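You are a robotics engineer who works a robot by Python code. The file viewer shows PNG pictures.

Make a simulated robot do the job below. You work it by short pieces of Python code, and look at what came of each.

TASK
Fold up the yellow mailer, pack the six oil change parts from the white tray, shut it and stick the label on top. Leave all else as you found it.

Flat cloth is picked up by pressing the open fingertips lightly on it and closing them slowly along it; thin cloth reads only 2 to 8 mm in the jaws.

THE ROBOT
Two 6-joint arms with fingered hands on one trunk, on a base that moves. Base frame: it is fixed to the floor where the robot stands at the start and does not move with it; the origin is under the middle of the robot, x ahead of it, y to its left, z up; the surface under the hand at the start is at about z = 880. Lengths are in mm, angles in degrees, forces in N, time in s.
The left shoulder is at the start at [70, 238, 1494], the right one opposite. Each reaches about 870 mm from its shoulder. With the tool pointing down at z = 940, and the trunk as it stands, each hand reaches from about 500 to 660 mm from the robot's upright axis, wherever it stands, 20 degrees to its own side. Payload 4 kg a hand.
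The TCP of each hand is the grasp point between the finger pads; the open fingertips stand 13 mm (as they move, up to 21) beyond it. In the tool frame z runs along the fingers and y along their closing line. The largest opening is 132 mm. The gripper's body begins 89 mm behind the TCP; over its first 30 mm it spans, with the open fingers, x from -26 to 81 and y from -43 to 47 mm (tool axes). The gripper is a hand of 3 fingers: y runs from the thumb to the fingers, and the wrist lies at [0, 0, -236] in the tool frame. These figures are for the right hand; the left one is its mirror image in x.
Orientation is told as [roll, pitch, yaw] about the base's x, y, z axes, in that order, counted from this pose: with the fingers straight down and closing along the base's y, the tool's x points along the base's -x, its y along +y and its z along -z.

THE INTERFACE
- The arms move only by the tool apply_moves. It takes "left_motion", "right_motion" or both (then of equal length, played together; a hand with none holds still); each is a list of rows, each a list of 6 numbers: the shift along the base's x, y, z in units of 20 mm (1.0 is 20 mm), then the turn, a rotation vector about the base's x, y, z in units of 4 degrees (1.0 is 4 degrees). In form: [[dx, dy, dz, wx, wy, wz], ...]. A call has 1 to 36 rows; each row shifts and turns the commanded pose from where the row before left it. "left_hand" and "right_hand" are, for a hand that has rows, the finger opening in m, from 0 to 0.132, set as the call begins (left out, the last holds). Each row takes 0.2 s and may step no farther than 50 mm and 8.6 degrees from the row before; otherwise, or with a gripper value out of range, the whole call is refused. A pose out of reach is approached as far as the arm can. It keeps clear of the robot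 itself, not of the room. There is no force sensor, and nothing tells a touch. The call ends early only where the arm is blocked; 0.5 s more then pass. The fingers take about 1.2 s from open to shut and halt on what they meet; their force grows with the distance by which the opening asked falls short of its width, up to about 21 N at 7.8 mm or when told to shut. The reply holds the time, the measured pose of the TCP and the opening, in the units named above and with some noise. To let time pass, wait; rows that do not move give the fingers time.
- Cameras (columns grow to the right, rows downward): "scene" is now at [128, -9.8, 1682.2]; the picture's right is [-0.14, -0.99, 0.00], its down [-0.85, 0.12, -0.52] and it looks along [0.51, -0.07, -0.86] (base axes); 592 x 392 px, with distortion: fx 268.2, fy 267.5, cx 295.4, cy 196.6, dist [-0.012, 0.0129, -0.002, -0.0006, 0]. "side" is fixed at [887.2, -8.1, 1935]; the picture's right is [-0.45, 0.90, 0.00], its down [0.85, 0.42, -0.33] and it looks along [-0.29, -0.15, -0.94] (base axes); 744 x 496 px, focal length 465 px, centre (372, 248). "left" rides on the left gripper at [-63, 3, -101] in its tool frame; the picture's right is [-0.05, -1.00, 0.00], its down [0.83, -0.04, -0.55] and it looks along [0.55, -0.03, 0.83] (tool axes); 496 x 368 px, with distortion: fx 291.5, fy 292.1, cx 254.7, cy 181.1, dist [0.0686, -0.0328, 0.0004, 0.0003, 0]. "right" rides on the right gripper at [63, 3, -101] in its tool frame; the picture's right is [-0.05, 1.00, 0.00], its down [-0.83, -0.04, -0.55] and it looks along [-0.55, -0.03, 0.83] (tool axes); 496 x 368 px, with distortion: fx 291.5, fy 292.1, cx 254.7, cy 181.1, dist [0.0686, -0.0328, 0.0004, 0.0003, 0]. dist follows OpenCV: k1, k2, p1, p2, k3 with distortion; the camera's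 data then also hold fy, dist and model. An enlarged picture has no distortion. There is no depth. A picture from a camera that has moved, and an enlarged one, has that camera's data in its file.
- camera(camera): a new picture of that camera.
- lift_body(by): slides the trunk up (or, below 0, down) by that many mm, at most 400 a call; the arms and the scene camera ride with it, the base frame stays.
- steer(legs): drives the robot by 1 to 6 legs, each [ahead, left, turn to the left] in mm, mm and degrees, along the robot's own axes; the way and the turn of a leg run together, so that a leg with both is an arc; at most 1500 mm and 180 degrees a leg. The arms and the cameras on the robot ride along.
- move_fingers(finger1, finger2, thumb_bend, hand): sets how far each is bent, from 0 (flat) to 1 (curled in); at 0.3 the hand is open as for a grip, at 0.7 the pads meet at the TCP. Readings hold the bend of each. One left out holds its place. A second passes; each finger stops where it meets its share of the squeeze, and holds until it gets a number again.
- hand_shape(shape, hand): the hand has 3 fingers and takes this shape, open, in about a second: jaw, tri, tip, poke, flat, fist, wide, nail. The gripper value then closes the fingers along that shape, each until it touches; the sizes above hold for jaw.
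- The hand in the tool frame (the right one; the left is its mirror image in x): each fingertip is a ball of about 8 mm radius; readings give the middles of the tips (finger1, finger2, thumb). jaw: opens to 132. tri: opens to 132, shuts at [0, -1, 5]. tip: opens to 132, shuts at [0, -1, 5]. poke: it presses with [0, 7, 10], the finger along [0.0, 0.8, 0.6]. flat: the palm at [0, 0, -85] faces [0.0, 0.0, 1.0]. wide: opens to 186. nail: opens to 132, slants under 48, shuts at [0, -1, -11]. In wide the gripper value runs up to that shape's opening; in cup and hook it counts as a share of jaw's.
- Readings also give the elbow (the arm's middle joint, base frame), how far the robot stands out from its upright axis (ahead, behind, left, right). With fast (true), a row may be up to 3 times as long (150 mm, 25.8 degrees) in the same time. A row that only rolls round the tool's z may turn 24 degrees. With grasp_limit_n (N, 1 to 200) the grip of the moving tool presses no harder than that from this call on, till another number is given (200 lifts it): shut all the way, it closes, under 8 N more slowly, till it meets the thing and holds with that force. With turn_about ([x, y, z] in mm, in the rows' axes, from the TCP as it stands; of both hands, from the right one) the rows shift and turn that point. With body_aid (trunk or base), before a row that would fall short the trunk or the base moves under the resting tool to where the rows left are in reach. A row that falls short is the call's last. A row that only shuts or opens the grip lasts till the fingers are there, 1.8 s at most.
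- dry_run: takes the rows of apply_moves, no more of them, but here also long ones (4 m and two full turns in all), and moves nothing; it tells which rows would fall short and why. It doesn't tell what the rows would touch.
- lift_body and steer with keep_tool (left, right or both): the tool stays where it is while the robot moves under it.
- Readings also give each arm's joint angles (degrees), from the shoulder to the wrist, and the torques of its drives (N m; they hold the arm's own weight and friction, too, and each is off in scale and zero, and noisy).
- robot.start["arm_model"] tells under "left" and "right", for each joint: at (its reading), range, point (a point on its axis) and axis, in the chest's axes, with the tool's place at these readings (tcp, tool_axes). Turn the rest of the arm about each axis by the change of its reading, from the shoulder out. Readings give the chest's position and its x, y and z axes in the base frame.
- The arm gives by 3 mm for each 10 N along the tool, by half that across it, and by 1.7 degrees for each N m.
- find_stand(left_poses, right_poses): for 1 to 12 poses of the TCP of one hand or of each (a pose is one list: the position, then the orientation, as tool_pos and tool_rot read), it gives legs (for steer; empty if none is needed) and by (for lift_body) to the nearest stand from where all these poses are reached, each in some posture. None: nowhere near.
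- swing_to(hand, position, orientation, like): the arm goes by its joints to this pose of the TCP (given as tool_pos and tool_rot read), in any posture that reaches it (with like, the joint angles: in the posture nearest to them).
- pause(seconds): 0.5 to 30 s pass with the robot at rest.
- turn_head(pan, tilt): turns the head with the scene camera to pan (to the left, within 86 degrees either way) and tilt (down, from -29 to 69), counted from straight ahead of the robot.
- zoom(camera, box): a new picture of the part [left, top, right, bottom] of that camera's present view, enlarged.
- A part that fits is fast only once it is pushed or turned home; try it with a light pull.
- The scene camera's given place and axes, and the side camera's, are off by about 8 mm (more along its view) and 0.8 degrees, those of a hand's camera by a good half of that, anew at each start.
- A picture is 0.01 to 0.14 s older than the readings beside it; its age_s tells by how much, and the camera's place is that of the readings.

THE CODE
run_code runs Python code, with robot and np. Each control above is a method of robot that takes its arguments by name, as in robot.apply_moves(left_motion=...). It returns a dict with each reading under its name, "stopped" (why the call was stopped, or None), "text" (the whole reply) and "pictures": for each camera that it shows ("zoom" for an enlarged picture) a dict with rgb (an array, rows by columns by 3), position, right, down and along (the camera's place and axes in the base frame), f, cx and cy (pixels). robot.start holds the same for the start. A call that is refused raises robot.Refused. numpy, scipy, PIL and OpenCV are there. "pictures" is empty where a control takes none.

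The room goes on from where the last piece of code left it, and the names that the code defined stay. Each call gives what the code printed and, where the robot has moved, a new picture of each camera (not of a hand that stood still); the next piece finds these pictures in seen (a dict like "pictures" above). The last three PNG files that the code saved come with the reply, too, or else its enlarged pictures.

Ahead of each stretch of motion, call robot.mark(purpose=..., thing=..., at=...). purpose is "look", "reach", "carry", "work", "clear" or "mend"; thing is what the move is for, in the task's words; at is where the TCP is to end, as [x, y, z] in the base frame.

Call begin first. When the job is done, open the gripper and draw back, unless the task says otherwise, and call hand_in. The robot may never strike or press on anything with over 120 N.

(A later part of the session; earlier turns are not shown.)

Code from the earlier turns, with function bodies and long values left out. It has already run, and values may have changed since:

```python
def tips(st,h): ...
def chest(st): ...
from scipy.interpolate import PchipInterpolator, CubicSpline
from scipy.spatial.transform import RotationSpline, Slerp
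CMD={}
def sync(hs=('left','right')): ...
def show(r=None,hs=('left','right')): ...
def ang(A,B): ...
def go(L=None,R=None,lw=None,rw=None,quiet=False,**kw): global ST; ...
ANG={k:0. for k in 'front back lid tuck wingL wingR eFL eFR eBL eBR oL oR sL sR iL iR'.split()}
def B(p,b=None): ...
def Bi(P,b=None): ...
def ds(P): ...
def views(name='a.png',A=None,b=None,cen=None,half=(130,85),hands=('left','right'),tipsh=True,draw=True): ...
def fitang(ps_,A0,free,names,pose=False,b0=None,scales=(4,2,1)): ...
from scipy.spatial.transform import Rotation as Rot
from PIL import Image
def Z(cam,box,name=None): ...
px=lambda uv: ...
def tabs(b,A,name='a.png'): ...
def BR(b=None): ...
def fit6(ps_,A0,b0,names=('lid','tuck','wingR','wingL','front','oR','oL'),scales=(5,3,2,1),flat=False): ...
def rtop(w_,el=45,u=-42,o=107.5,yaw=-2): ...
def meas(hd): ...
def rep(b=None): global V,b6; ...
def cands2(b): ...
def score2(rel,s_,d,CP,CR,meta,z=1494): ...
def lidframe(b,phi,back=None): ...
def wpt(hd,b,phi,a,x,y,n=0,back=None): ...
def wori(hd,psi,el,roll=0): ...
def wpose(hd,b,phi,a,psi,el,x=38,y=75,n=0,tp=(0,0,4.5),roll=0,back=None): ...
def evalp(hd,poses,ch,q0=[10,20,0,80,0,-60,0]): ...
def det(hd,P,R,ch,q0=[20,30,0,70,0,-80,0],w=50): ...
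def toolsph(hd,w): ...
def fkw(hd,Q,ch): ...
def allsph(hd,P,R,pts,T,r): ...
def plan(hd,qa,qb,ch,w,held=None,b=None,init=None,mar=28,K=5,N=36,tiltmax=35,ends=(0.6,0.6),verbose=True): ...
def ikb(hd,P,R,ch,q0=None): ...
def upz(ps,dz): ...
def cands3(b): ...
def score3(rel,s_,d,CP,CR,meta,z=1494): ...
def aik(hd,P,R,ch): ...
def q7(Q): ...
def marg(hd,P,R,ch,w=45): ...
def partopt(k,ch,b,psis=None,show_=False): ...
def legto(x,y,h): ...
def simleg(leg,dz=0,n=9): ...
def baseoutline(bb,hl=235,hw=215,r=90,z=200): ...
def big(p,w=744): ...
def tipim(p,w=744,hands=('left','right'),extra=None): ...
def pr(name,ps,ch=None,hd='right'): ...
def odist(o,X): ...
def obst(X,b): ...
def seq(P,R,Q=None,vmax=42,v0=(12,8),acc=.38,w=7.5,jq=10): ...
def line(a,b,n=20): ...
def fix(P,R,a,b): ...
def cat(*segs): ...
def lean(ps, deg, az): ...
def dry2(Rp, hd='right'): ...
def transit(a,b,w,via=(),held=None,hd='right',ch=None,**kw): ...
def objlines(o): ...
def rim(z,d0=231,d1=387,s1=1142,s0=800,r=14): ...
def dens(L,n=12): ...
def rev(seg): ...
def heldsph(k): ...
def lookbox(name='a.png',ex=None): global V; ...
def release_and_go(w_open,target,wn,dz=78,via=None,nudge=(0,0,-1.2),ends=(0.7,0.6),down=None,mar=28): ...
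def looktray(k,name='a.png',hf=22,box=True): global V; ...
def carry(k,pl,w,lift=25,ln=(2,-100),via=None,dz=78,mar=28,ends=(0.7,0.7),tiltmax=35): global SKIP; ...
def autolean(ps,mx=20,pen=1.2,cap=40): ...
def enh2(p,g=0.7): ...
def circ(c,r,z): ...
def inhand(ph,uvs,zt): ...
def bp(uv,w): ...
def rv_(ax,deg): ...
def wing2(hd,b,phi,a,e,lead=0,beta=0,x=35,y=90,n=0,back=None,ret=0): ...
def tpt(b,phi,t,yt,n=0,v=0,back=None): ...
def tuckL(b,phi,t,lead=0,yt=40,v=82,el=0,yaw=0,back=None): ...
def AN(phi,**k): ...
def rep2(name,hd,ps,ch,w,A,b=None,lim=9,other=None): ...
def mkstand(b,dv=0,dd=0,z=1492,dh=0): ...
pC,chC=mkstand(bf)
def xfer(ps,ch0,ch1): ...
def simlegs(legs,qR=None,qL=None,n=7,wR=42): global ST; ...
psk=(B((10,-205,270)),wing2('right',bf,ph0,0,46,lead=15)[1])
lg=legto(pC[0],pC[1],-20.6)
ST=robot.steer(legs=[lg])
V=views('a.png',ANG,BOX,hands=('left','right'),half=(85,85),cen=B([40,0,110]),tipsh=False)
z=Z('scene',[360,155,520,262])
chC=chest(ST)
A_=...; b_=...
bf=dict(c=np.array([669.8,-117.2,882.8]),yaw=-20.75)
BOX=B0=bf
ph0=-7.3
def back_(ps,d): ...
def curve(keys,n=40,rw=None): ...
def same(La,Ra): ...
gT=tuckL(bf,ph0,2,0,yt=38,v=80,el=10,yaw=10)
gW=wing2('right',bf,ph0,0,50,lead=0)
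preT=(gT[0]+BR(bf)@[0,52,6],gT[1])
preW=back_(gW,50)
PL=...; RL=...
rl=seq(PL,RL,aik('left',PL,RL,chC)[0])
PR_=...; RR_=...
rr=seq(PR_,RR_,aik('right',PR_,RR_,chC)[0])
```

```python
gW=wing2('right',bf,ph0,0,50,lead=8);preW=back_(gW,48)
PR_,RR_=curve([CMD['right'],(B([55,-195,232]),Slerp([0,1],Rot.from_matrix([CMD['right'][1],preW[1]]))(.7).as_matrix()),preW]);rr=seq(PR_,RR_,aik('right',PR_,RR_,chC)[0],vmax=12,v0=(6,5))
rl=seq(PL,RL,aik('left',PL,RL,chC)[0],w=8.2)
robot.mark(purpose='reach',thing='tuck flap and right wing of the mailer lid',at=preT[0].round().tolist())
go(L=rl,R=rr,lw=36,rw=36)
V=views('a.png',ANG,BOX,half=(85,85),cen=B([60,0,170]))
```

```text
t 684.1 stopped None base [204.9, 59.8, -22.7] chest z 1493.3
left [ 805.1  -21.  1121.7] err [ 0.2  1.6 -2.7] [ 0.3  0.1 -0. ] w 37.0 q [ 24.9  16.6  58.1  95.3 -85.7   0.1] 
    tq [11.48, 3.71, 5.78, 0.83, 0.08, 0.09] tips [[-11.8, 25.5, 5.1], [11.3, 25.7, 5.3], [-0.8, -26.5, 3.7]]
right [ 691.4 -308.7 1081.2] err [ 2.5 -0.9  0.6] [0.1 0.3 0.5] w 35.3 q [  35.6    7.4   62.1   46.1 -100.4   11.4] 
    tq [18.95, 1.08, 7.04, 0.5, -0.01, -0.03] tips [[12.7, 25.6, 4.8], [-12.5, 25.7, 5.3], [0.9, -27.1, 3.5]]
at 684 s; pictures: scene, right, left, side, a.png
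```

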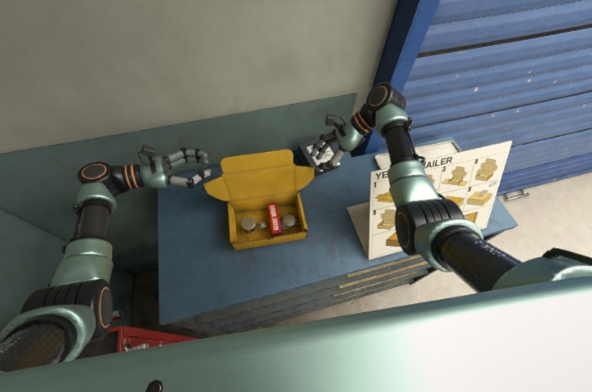

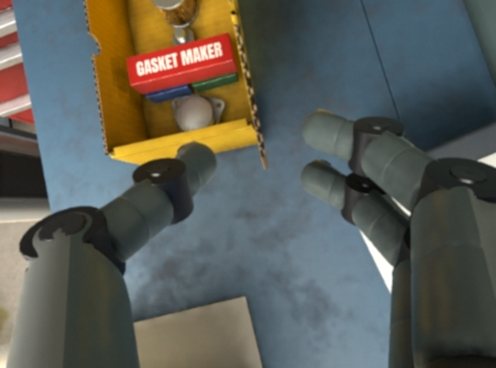

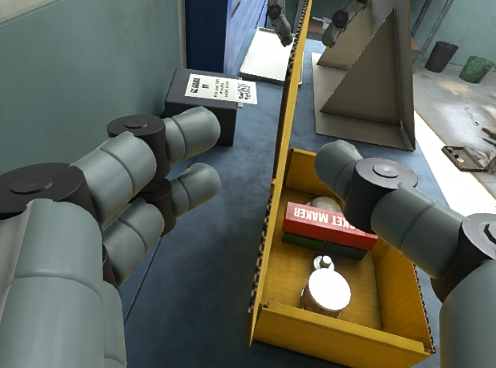

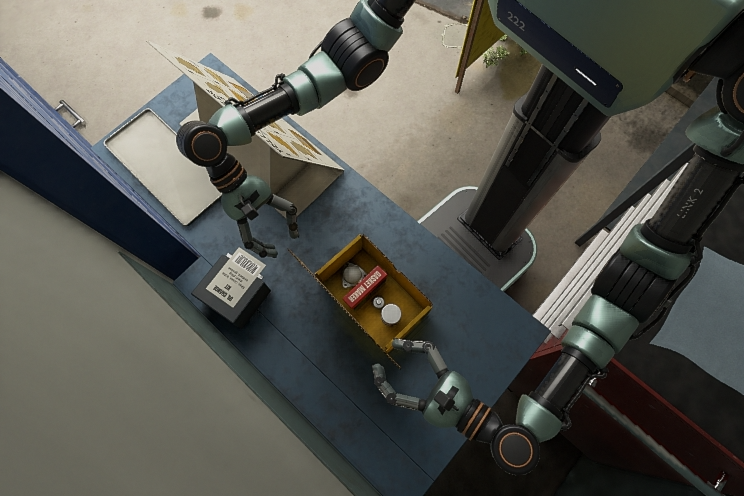

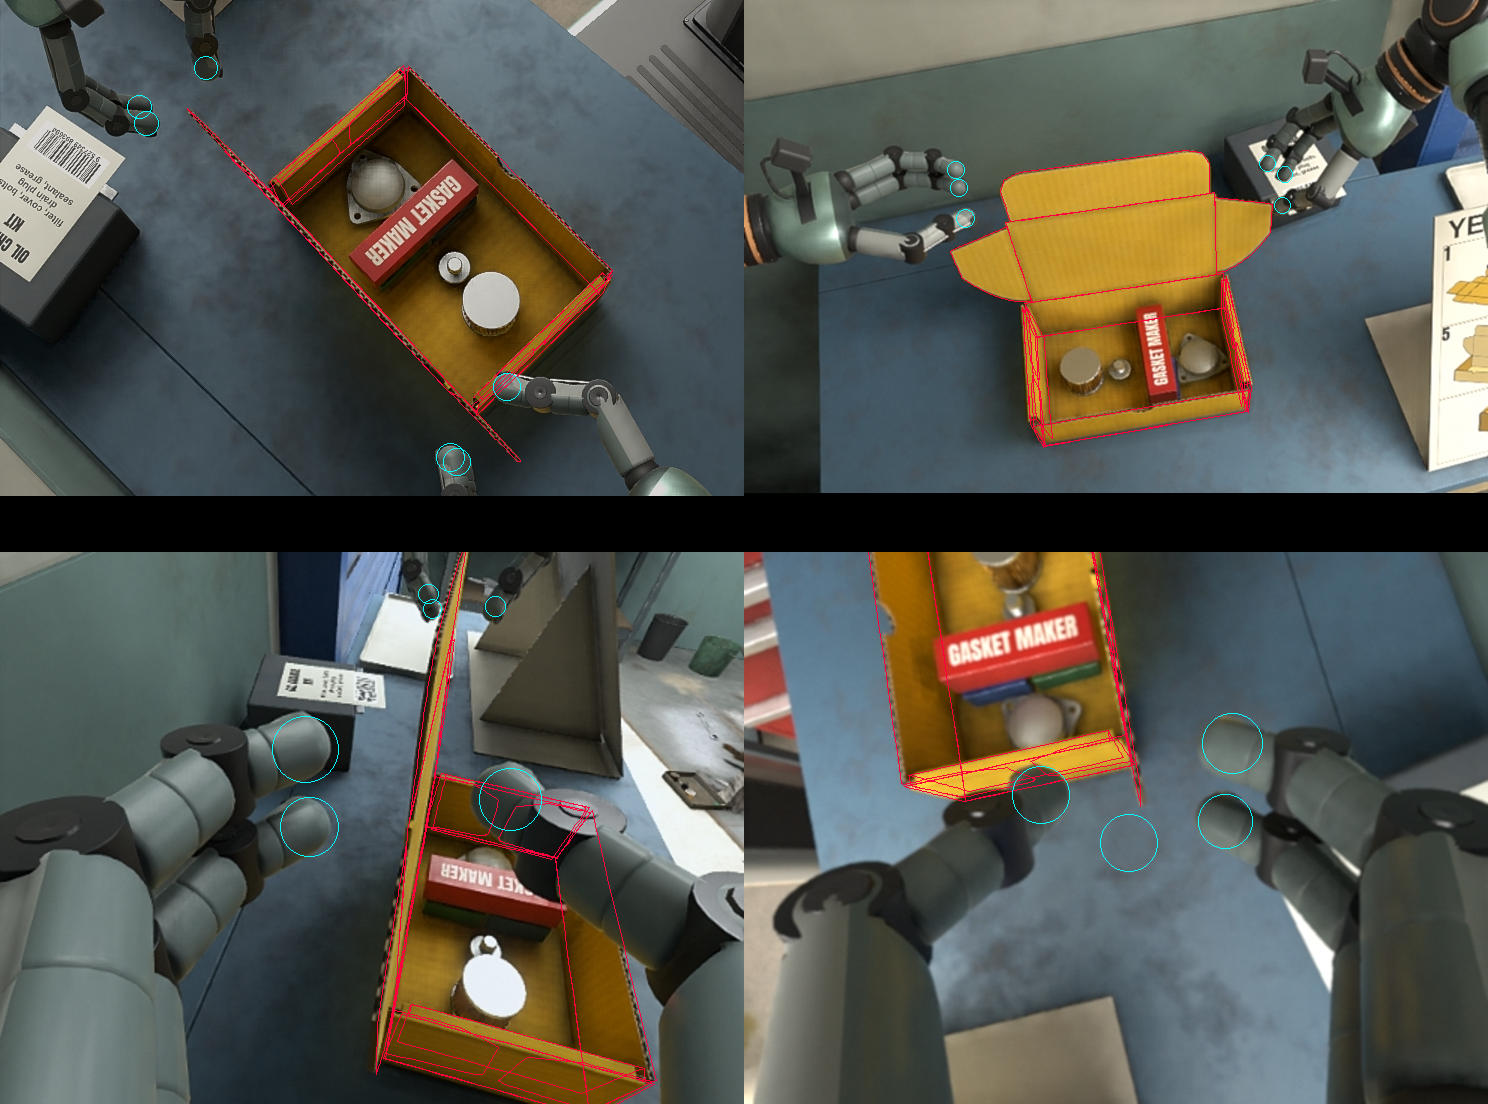

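```python
gT1=(gT[0]+BR(bf)@[1.0,0,1.5],gT[1]);gW1=(gW[0]+BR(bf)@[-1.2,0,0],gW[1])
rl=seq(*line(CMD['left'],gT1),v0=(10,6));rr=seq(*line(CMD['right'],gW1),v0=(10,6))
robot.mark(purpose='reach',thing='tuck flap and right wing of the mailer lid',at=gT1[0].round().tolist())
go(L=rl,R=rr,quiet=True)
go(L=[gT1],R=[gW1],lw=0,rw=0,grasp_limit_n=200)
V=views('a.png',ANG,BOX,half=(85,85),cen=B([60,0,170]))
```

```text
t 687.7 stopped None base [204.9, 59.8, -22.7] chest z 1493.3
left [ 788.9  -69.1 1117.9] err [ 1.5  2.4 -2. ] [ 0.3  0.  -0. ] w 0.0 q [ 24.1  11.   60.3  90.4 -82.6   1.3] 
    tq [11.76, 2.39, 6.44, 0.87, -0.06, 0.06] tips [[-12.1, 5.9, 4.7], [12.3, 6.0, 5.0], [-0.8, -11.3, 4.5]]
right [ 700.2 -279.6 1043.7] err [ 1.9 -1.   0.2] [0.1 0.3 0.6] w 0.0 q [ 34.4   3.8  57.8  42.6 -95.1   8.8] 
    tq [19.41, 0.13, 7.45, 0.62, 0.04, 0.03] tips [[11.5, 5.1, 4.5], [-11.8, 7.2, 4.3], [-0.6, -9.0, 3.3]]
at 688 s; pictures: scene, right, left, side, a.png
```

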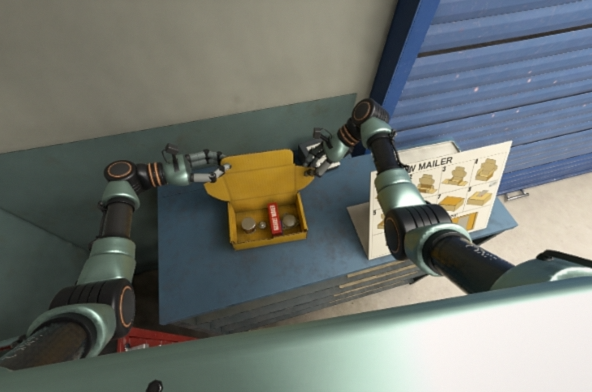

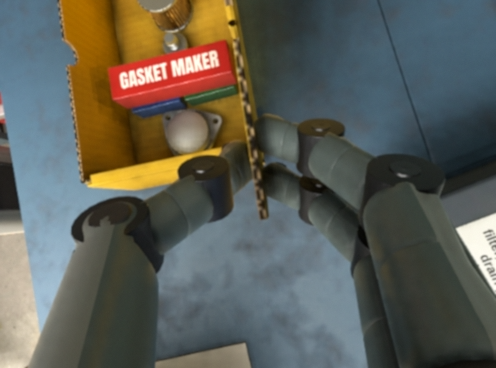

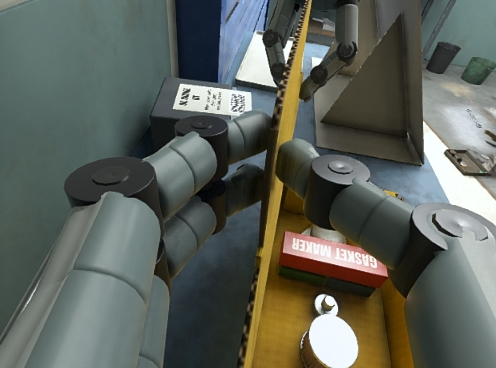

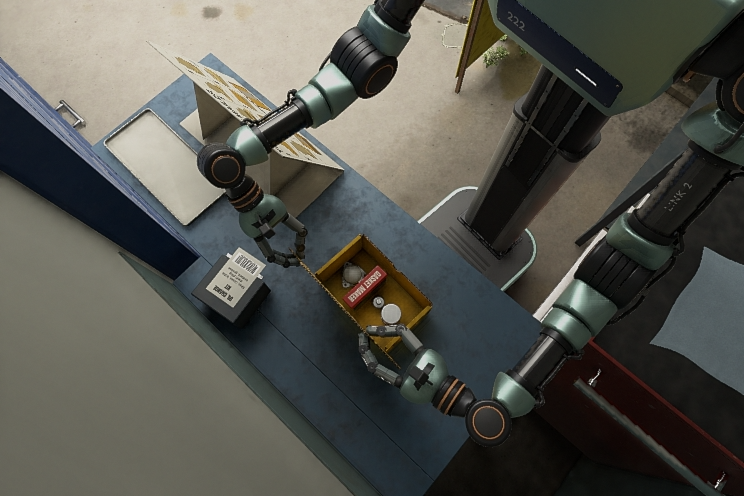

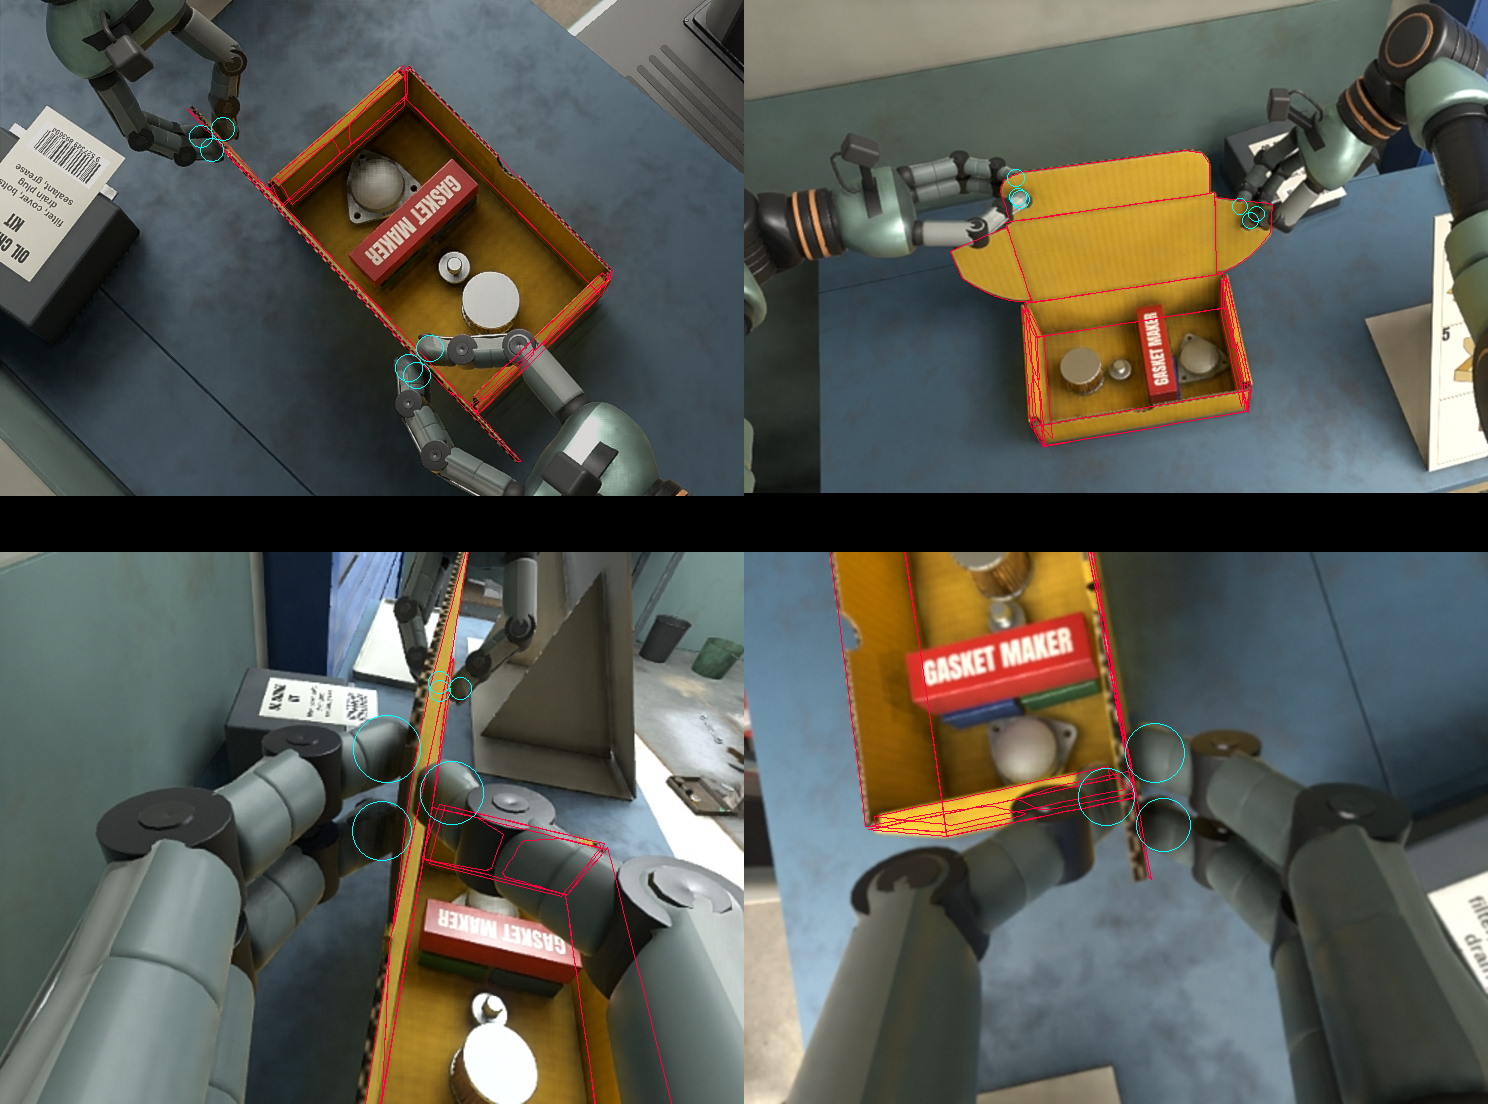

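```python
def tk(t,ld,phi=None):
    ps=tuckL(bf,ph0 if phi is None else phi,t,ld,yt=38,v=80,el=10,yaw=10);f=min(1,t/30)
    return (ps[0]+(1-f)*(BR(bf)@[1.0,0,1.5])+f*(ps[1]@[0,1.5,0]+np.array([-1,-1.5,1.5])),ps[1])
ks=[(3,7),(5,13),(9,18),(15,20),(22,20),(30,19),(39,17),(48,14)]
rl=[tk(*k) for k in ks]
print([round(ang(a_[1],b_[1]),1) for a_,b_ in zip([CMD['left']]+rl,rl)])
robot.mark(purpose='work',thing='tuck flap of the mailer lid',at=rl[-1][0].round().tolist())
go(L=rl)
V=views('a.png',AN(ph0,tuck=48),BOX,half=(85,85),cen=B([60,0,170]))
```

```text
[np.float64(8.0), np.float64(8.0), np.float64(9.0), np.float64(8.0), np.float64(7.0), np.float64(7.0), np.float64(7.0), np.float64(6.0)]
Traceback (most recent call last):
  File "code456", line 8, in <module>
    go(L=rl)
    ~~^^^^^^
  File "code17", line 55, in go
    ST=robot.apply_moves(**k)
Refused: row 3 steps farther than a row can; nothing moved
at 688 s; pictures: scene, side
```

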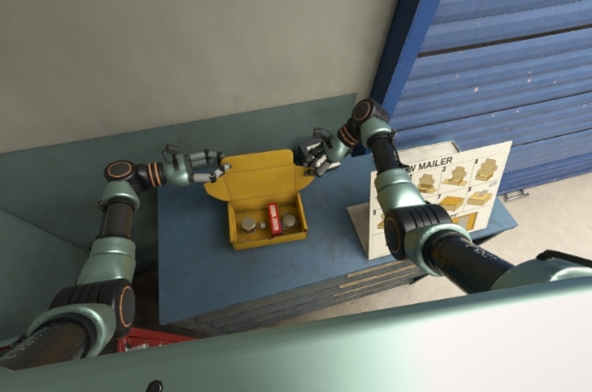

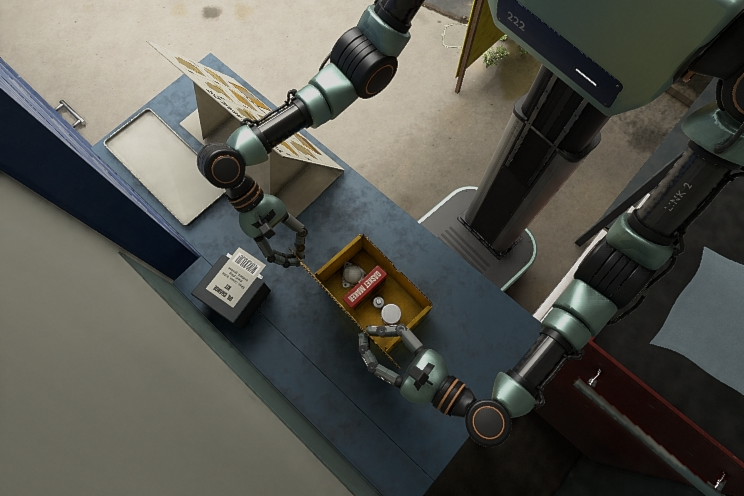

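```python
ks=[(3,6),(5,12),(8,17),(13,20),(20,20),(28,19),(37,17),(46,15)]
rl=[tk(*k) for k in ks]
go(L=rl)
V=views('a.png',AN(ph0,tuck=46),BOX,half=(85,85),cen=B([60,0,170]))
```

```text
t 689.7 stopped None base [204.9, 59.8, -22.7] chest z 1493.3
left [ 764.2  -61.  1112.8] err [ 3.4  2.4 -0.1] [-0.2  0.6  0.1] w 0.0 q [ 18.3  11.5  67.5  91.7 -81.7 -55.7] 
    tq [10.49, 2.95, 6.4, 0.42, -0.18, -0.2] tips [[-11.3, 7.6, 5.7], [11.7, 3.5, 3.8], [0.0, -8.6, 4.1]]
at 690 s; pictures: scene, left, side, a.png
```

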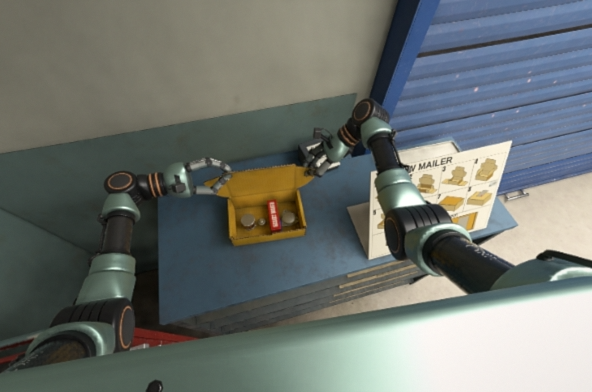

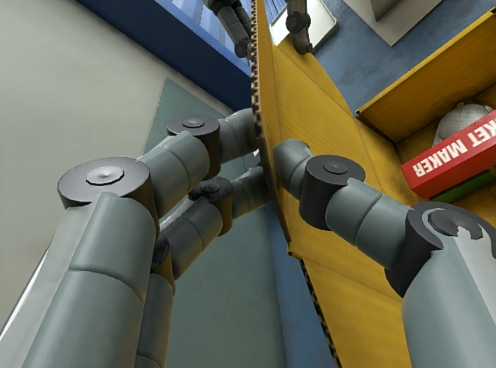

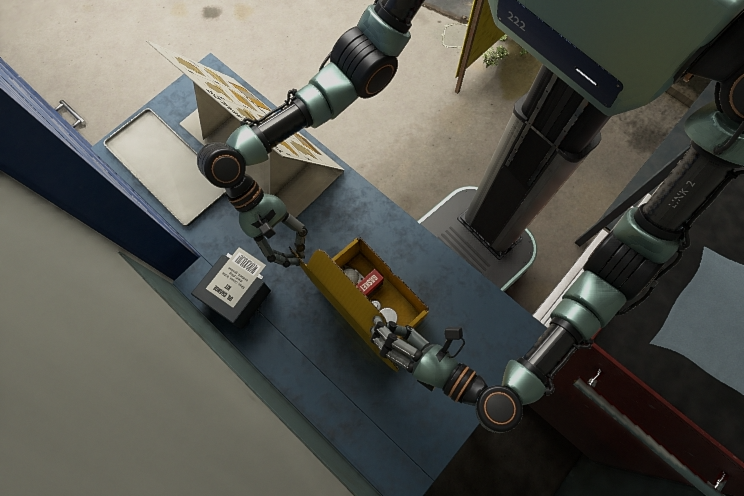

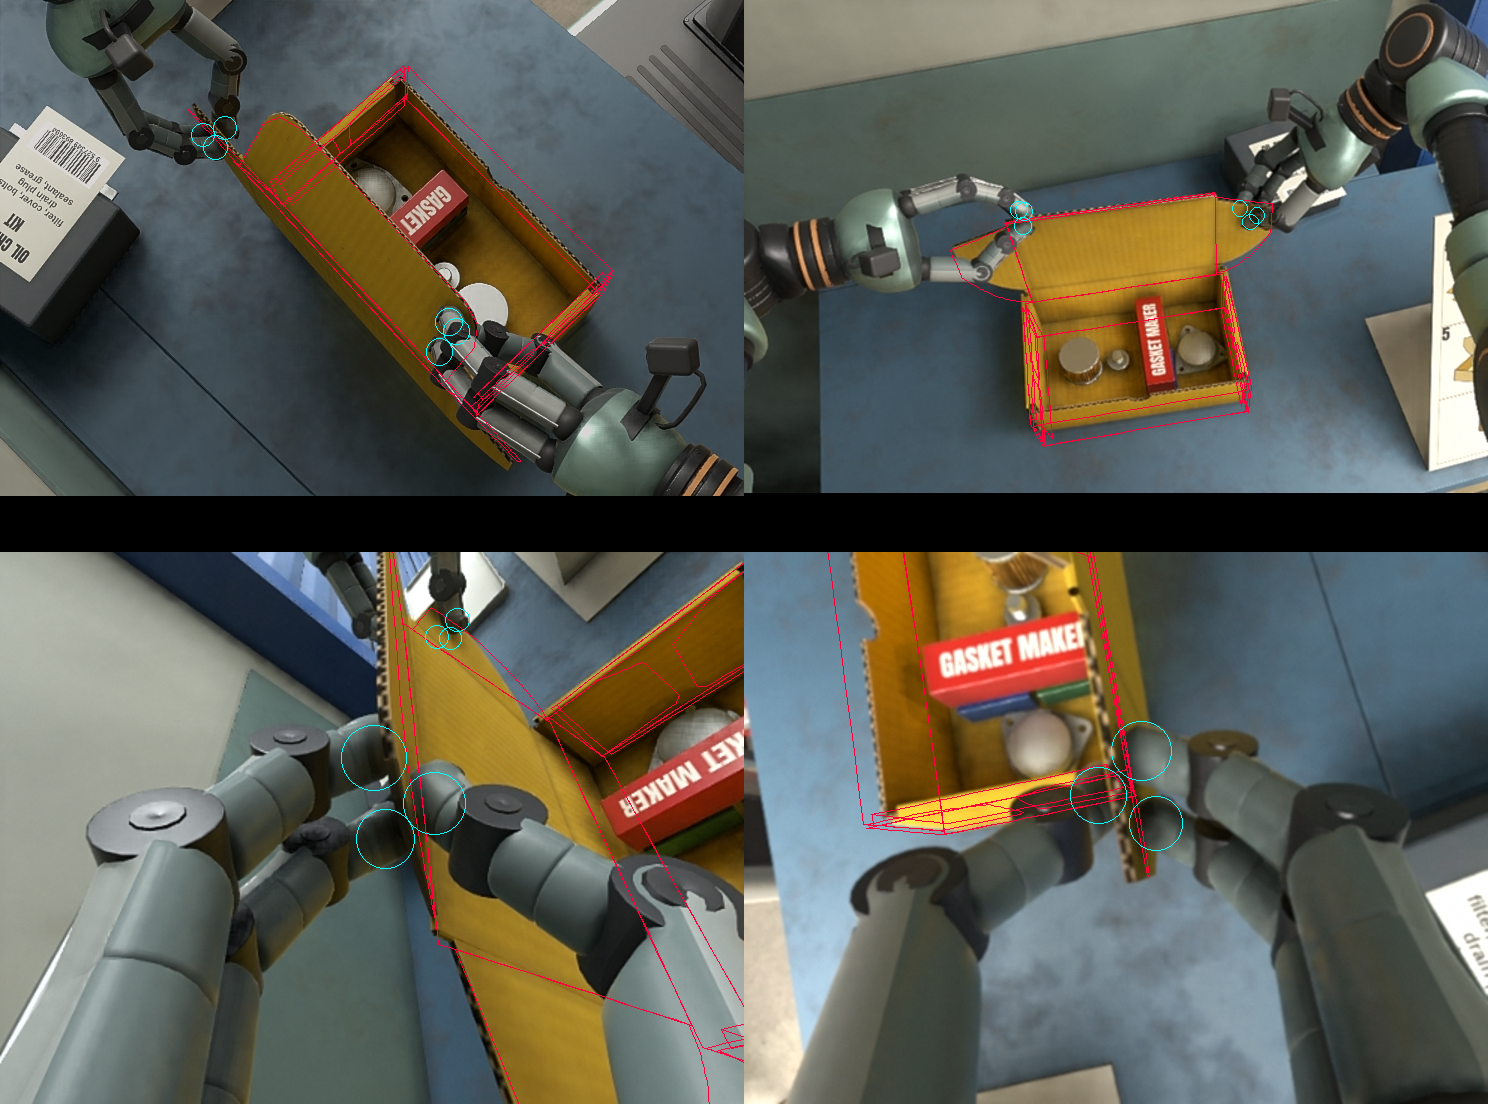

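```python
NM=['base','front','back','lid','tuck','wingL','wingR','oL','oR']
b1=dict(c=B([14,0,0],bf),yaw=bf['yaw']+1)
A_,b_=fitang([V['side'],V['scene']],dict(AN(0,tuck=40),wingL=0),['lid','back','tuck','wingL','wingR'],NM,pose=True,b0=b1)
print(A_['back']+A_['lid']-90,Bi(b_['c']))
V=views('a.png',A_,b_,half=(85,65),cen=B([50,0,120]))
```

```text
{'lid': 9.4, 'back': 81.6, 'tuck': 34.6, 'wingL': 0.4, 'wingR': 3.5} [ 681.2 -121.2  -21.7] inliers 0.63
1.024937209059317 [12.1  0.3  0. ]
at 690 s; pictures: a.png
```

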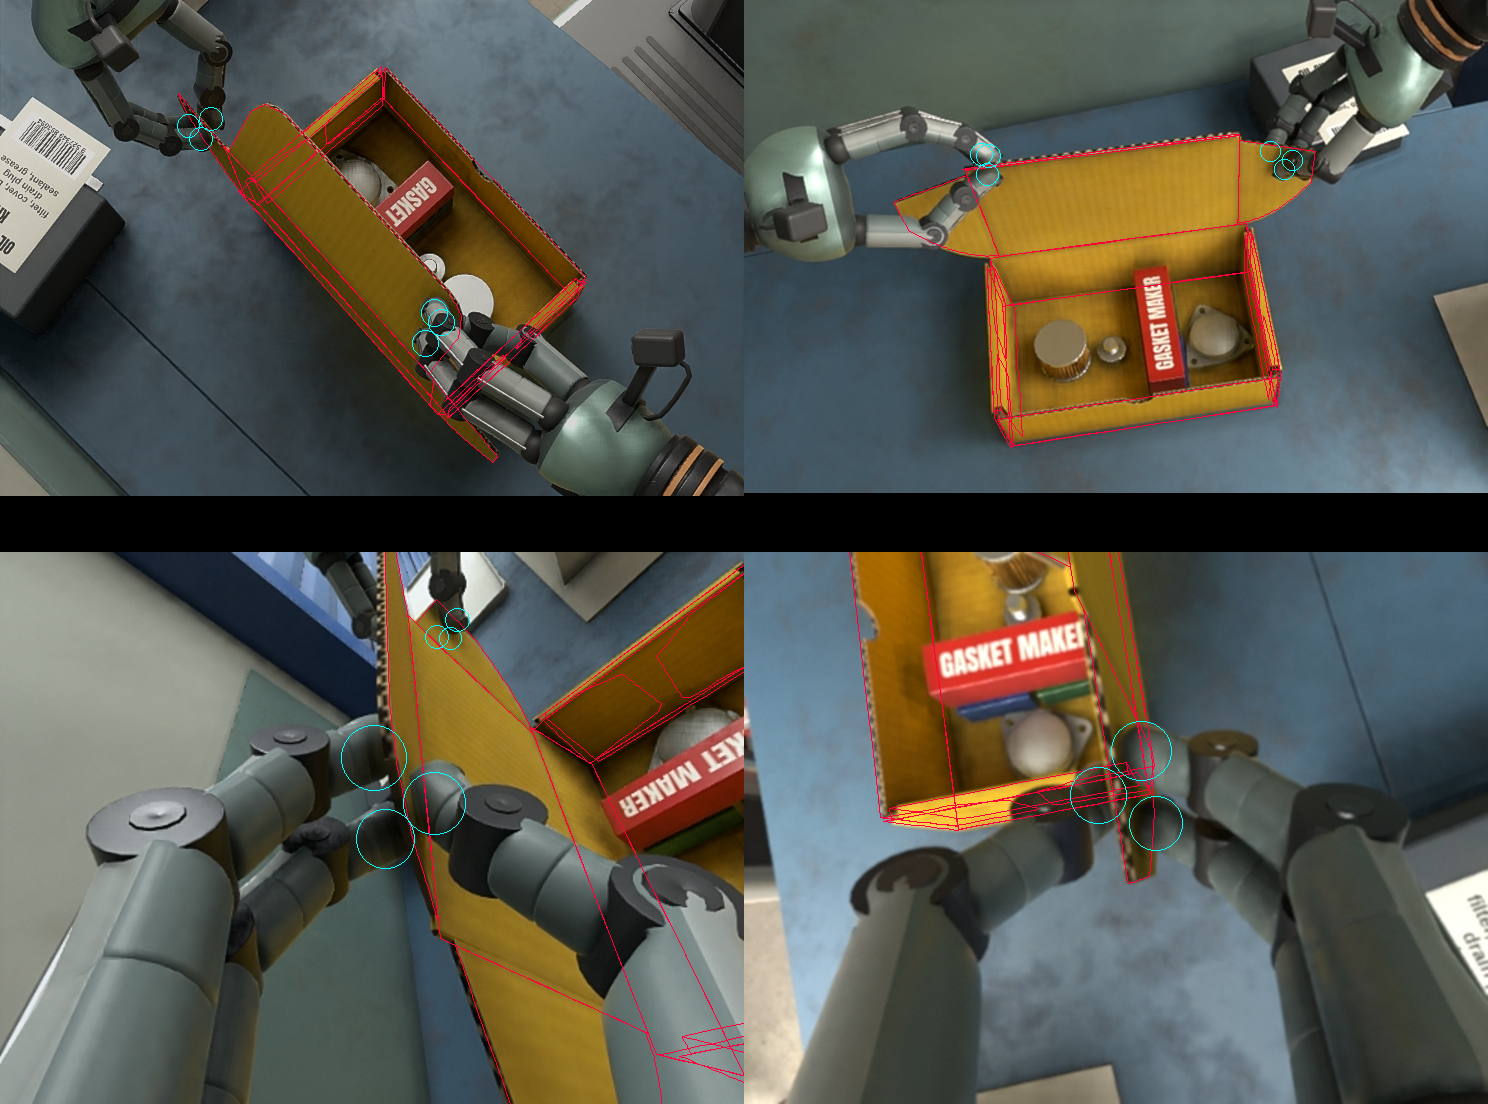

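```python
ANG.update(back=81.6,lid=9.4,tuck=35);bf=BOX=b_;ph0=1.0
def tk(t,ld,phi=None):
    ps=tuckL(bf,ph0 if phi is None else phi,t,ld,yt=38,v=80,el=10,yaw=10)
    return (ps[0]+ps[1]@[0,1.5,0]+np.array([-1.5,-1.5,1.0]),ps[1])
c0=tk(35,18);dP=CMD['left'][0]-c0[0];print(dP,BR(bf).T@dP,ang(c0[1],CMD['left'][1]),Bi(tips(ST,'left').mean(0)),tpt(bf,1,35,38,0,80))
ts=np.linspace(35,128,11)[1:];lds=np.interp(ts,[35,60,90,128],[18,10,0,-14])
rl=[(tk(t,l)[0]+dP*(1-(t-35)/93*.5),tk(t,l)[1]) for t,l in zip(ts,lds)]
print([round(float(ang(a_[1],b2[1])),1) for a_,b2 in zip([CMD['left']]+rl,rl)])
for t,ps in list(zip(ts,rl))[3::2]: rep2('t%d'%t,'left',ps,chC,3,AN(ph0,tuck=t),lim=14)
```

```text
[ 0.9  0.5 -1.2] [ 0.7  0.8 -1.2] 1.0904513216087972 [ 56.3  82.3 229.8] [ 52.5  80.  228.3]
[6.9, 6.3, 6.3, 6.2, 6.2, 6.2, 5.9, 5.9, 5.9, 5.9]
t72 l [18, 11, 64, 91, -83, -85] reach69 tuck:thtip:-1
t90 l [18, 11, 62, 91, -83, -100] reach63 tuck:thtip:-1
t109 l [19, 10, 58, 91, -83, -115] reach53 tuck:thtip:-2
t128 l [22, 10, 53, 91, -83, -129] reach42 lid:th:14 tuck:thtip:-2 wingL:th:9
at 690 s; pictures: none, as the robot has not moved
```

```python
robot.mark(purpose='work',thing='tuck flap of the mailer lid',at=rl[-1][0].round().tolist())
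go(L=rl)
V=views('a.png',AN(ph0,tuck=125),BOX,half=(85,65),cen=B([50,0,120]))
A_,b_=fitang([V['side'],V['scene']],AN(ph0,tuck=122),['lid','back','tuck','wingL','wingR'],NM,pose=True,b0=bf);print(A_['back']+A_['lid']-90,Bi(b_['c']))
```

```text
t 692.0 stopped None base [204.9, 59.8, -22.7] chest z 1493.0
left [ 755.8  -60.1 1062.2] err [3.7 0.6 3.3] [-0.8 -0.4 -0. ] w 1.6 q [  20.4   10.2   54.8   92.1  -82.9 -129. ] 
    tq [6.93, 2.18, 3.84, -1.33, 0.34, 0.08] tips [[-12.6, 4.6, 5.2], [11.9, 7.7, 3.1], [0.5, -8.7, 2.9]]
{'lid': 8.3, 'back': 81.3, 'tuck': 118.2, 'wingL': 1.9, 'wingR': 5.1} [ 680.5 -121.   -22.1] inliers 0.48
-0.4258498128882451 [-0.7 -0.1  0. ]
at 692 s; pictures: scene, left, side, a.png
```

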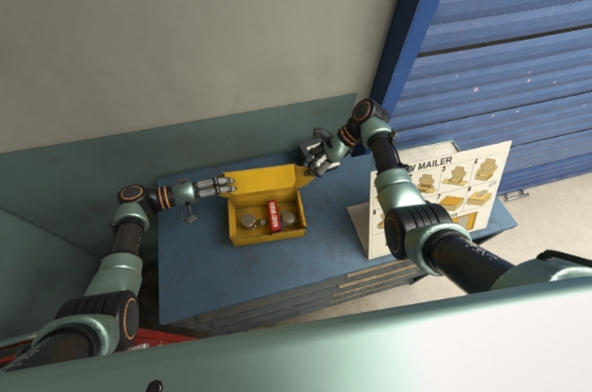

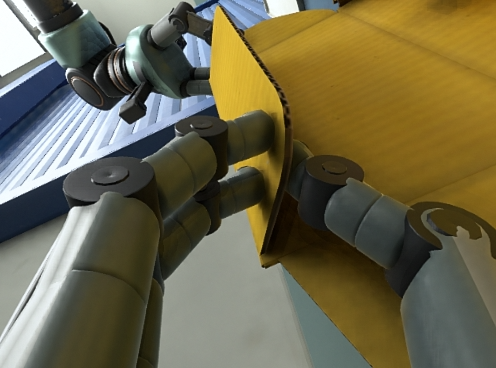

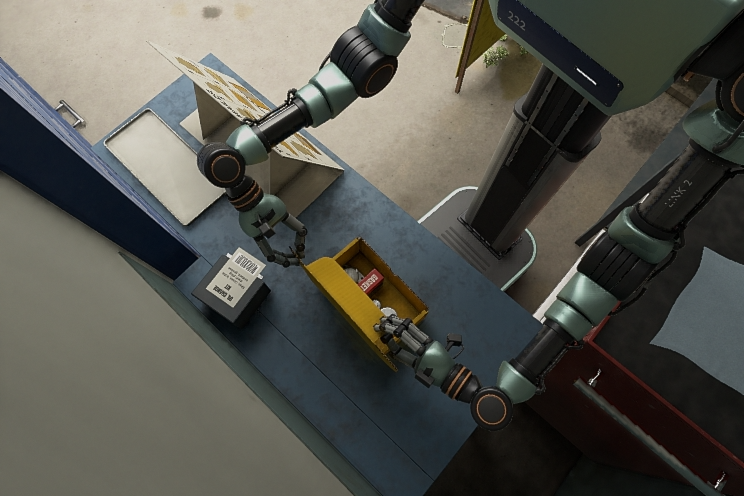

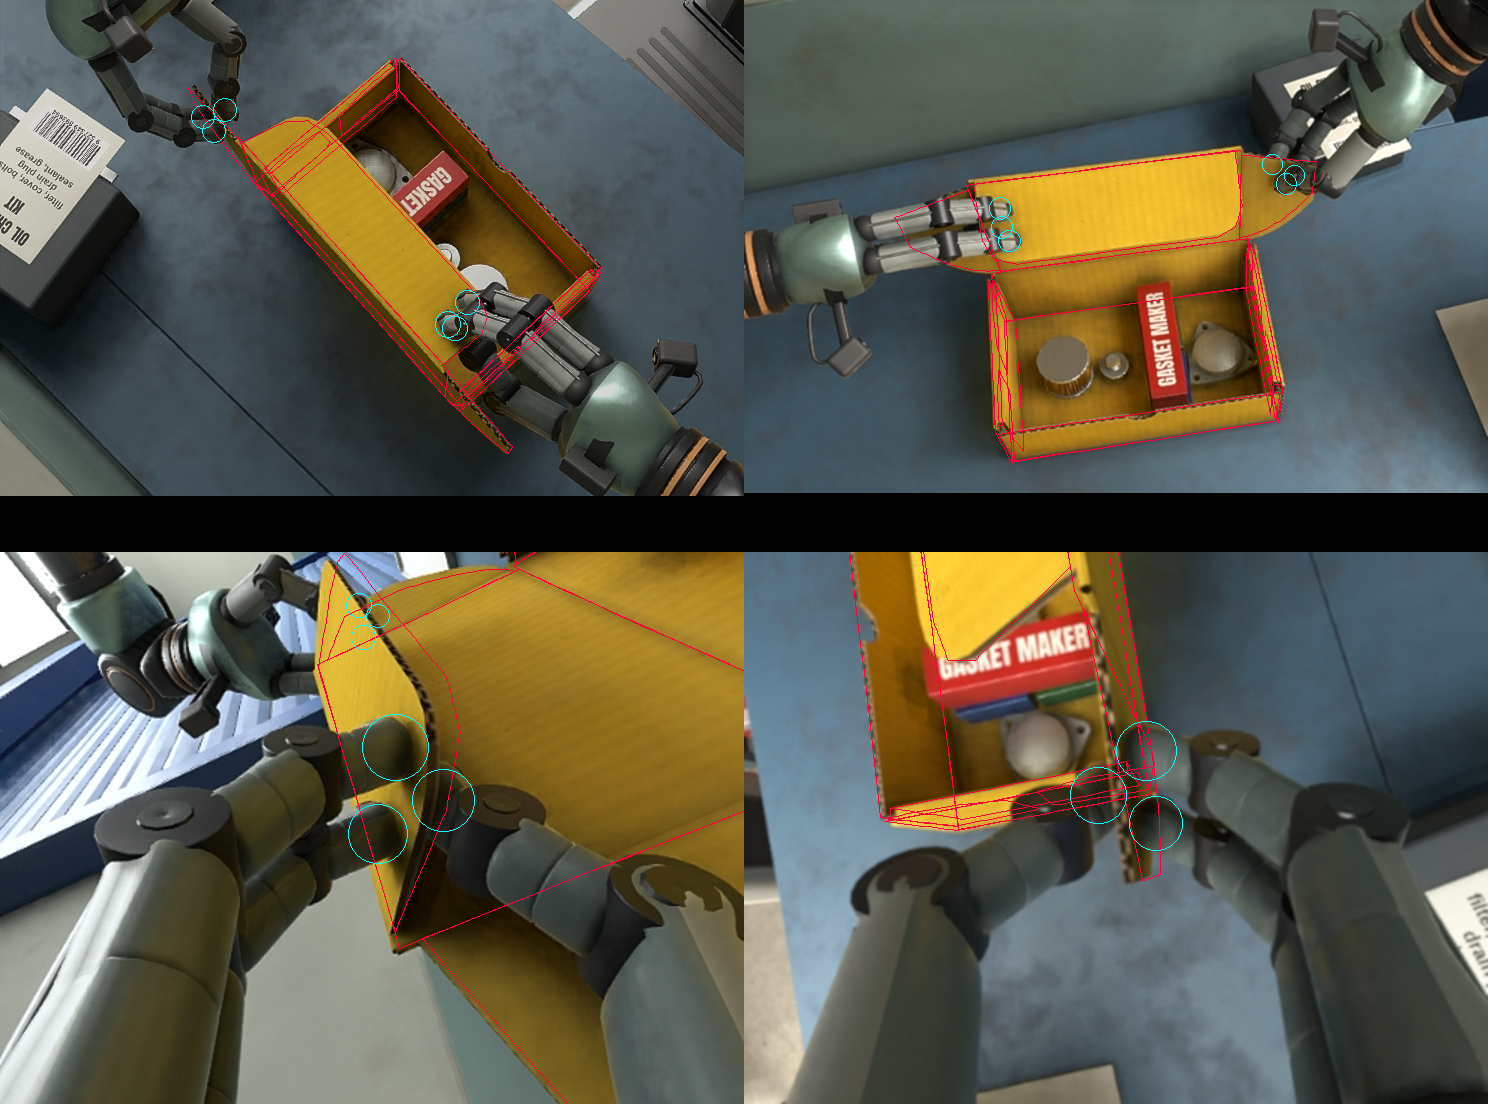

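```python
bf=BOX=dict(c=np.array([680.8,-121.1,882.8]),yaw=-21.9);ph0=0.3;ANG.update(back=81.5,lid=8.8)
ts=np.linspace(128,64,8)[1:];lds=np.interp(ts,[64,128],[-4,-14])
rb=[(tk(t,l)[0]+dP*.5,tk(t,l)[1]) for t,l in zip(ts,lds)]
print([round(float(ang(a_[1],b2[1])),1) for a_,b2 in zip([CMD['left']]+rb,rb)])
gL=wing2('left',bf,ph0,0,50,lead=8);preL=back_(gL,42)
e0=rb[-1];sl=Slerp([0,1],Rot.from_matrix([e0[1],preL[1]]))
k1=(e0[0]+BR(bf)@[3,36,4],sl(.06).as_matrix());k2=(B([62,150,222]),sl(.55).as_matrix())
PL,RL=curve([e0,k1,k2,preL]);rl=seq(PL,RL,aik('left',PL,RL,chC)[0],w=8,v0=(12,8))
print(Bi(e0[0]),Bi(preL[0]),ang(e0[1],preL[1]))
for ps in rl: rep2(str(Bi(ps[0]).round()),'left',ps,chC,34,AN(ph0,tuck=60),lim=30)
```

```text
[8.4, 7.7, 7.7, 7.7, 7.7, 7.7, 7.7]
[ 41.8  82.7 216.5] [ 72.4 167.6 193.1] 70.21647976297736
[ 41.  96. 218.] l [18, 13, 66, 92, -83, -64] reach72 lid:f2tip:28 tuck:thtip:16
[ 44. 116. 220.] l [18, 15, 66, 93, -83, -61] reach72 lid:f2tip:29 tuck:thtip:17
[ 47. 125. 221.] l [17, 16, 70, 90, -82, -52] reach83 tuck:thtip:22
[ 51. 133. 221.] l [17, 17, 73, 86, -81, -42] reach92 tuck:thtip:27
[ 56. 140. 222.] l [17, 17, 76, 81, -81, -33] reach100 
[ 60. 146. 222.] l [18, 18, 77, 76, -82, -23] reach105 
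[ 63. 152. 222.] l [19, 17, 79, 71, -84, -14] reach109 
[ 66. 157. 218.] l [21, 17, 79, 66, -87, -7] reach109 
[ 69. 161. 211.] l [23, 16, 77, 61, -89, 0] reach104 
[ 71. 165. 202.] l [25, 14, 75, 56, -92, 6] reach97 wingL:f2tip:23
[ 72. 168. 193.] l [28, 13, 72, 52, -94, 10] reach89 wingL:f2tip:19
at 692 s; pictures: none, as the robot has not moved
```

```python
robot.mark(purpose='work',thing='tuck flap of the mailer lid',at=rb[-1][0].round().tolist())
go(L=rb,quiet=True)
robot.mark(purpose='reach',thing='left wing of the mailer lid',at=preL[0].round().tolist())
go(L=[e0]+rl,lw=34)
V=views('a.png',AN(ph0,tuck=60),BOX,half=(85,65),cen=B([50,0,120]))
A_,b_=fitang([V['side'],V['scene']],AN(ph0,tuck=62),['lid','back','tuck','wingL','wingR'],NM,pose=True,b0=bf);print(A_['back']+A_['lid']-90,Bi(b_['c']))
```

```text
t 697.7 stopped None base [204.9, 59.7, -22.7] chest z 1493.5
left [ 812.6    7.4 1075.3] err [ 2.1  0.  -0.6] [0.1 0.3 0.1] w 34.9 q [ 26.9  13.   73.4  51.8 -94.7  10.7] 
    tq [12.1, 3.31, 6.38, 0.47, 0.13, 0.06] tips [[-11.9, 24.1, 4.9], [12.2, 25.3, 4.8], [0.9, -26.0, 4.3]]
{'lid': -1.4, 'back': 84.2, 'tuck': 44.6, 'wingL': 0.9, 'wingR': 5.3} [ 674.3 -118.2  -21.6] inliers 0.62
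-7.137965004277021 [-7.1  0.2  0. ]
at 698 s; pictures: scene, left, side, a.png
```

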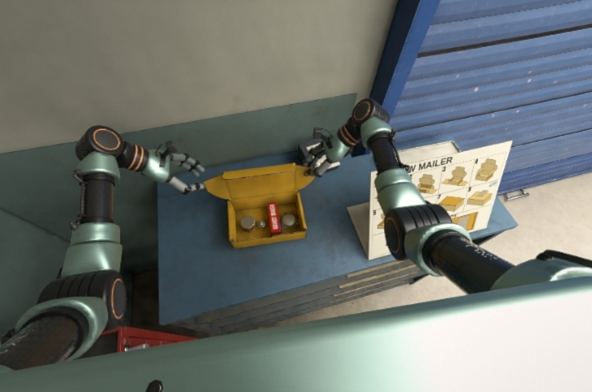

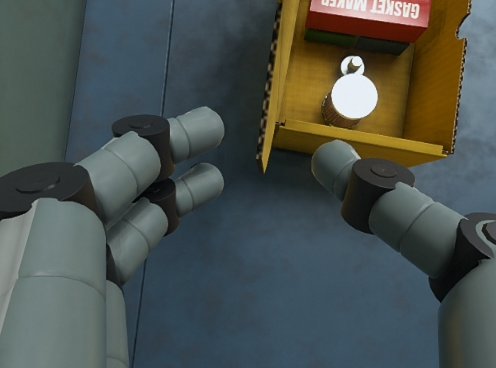

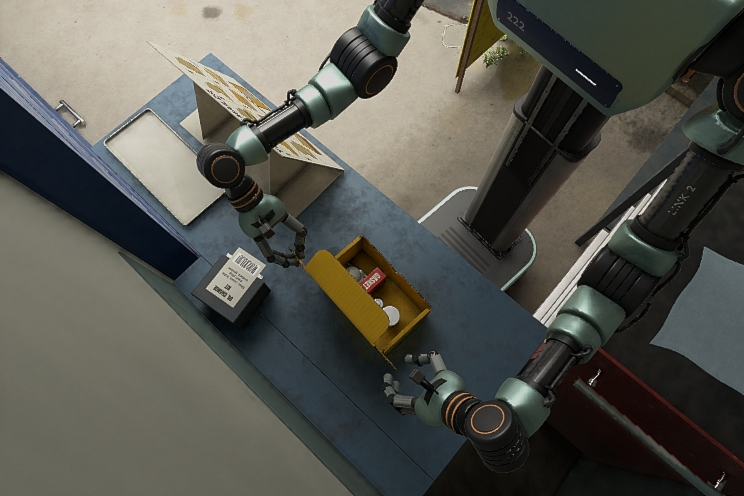

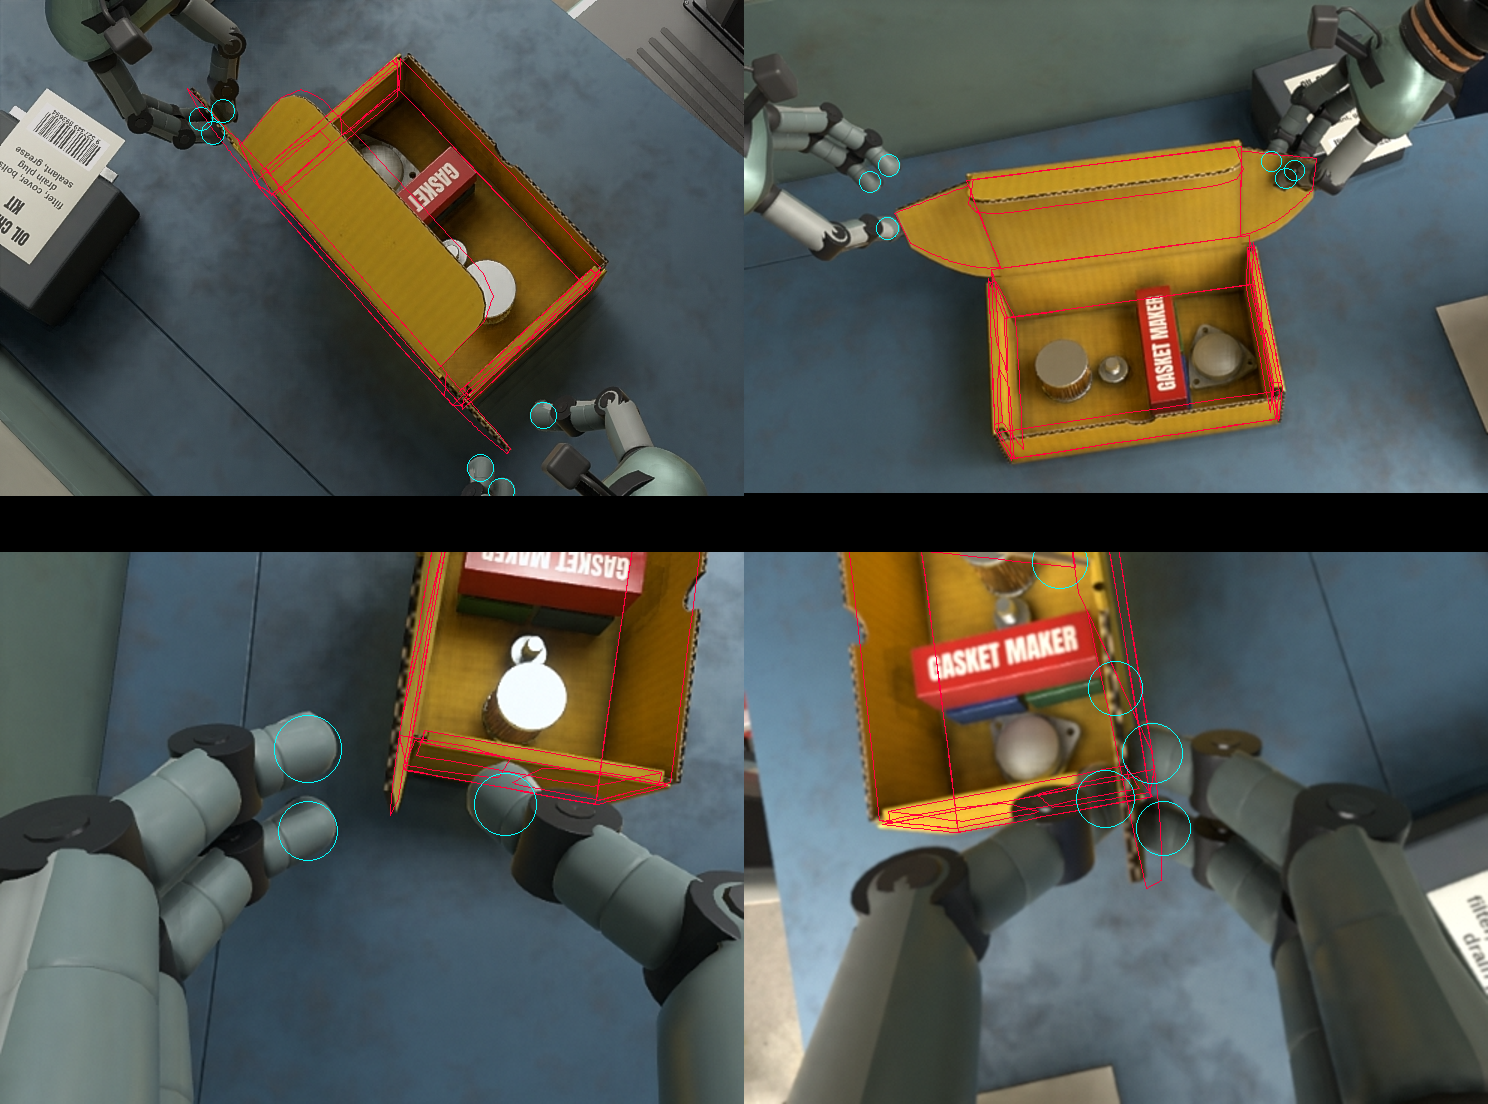

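```python
A_,b_=fitang([V['side'],V['scene']],A_,['lid','back','tuck','wingL','wingR','front'],NM,pose=True,b0=b_);print(A_['back']+A_['lid']-90,Bi(b_['c']))
V=views('a.png',A_,b_,half=(85,65),cen=B([50,0,120]))
print(Bi(tips(ST,'right'),b_) if False else [Bi(p,b_).round(1) for p in tips(ST,'right')])
```

```text
{'lid': -9.5, 'back': 92.4, 'tuck': 44.7, 'wingL': 0.8, 'wingR': 5.1, 'front': 78.6} [ 683.2 -121.9  -21.6] inliers 0.63
-7.141916796144699 [2.5 0.1 0. ]
[array([  80.2, -129. ,  163.3]), array([  78.8, -147.8,  148.9]), array([  65. , -137.9,  159.9])]
at 698 s; pictures: a.png
```

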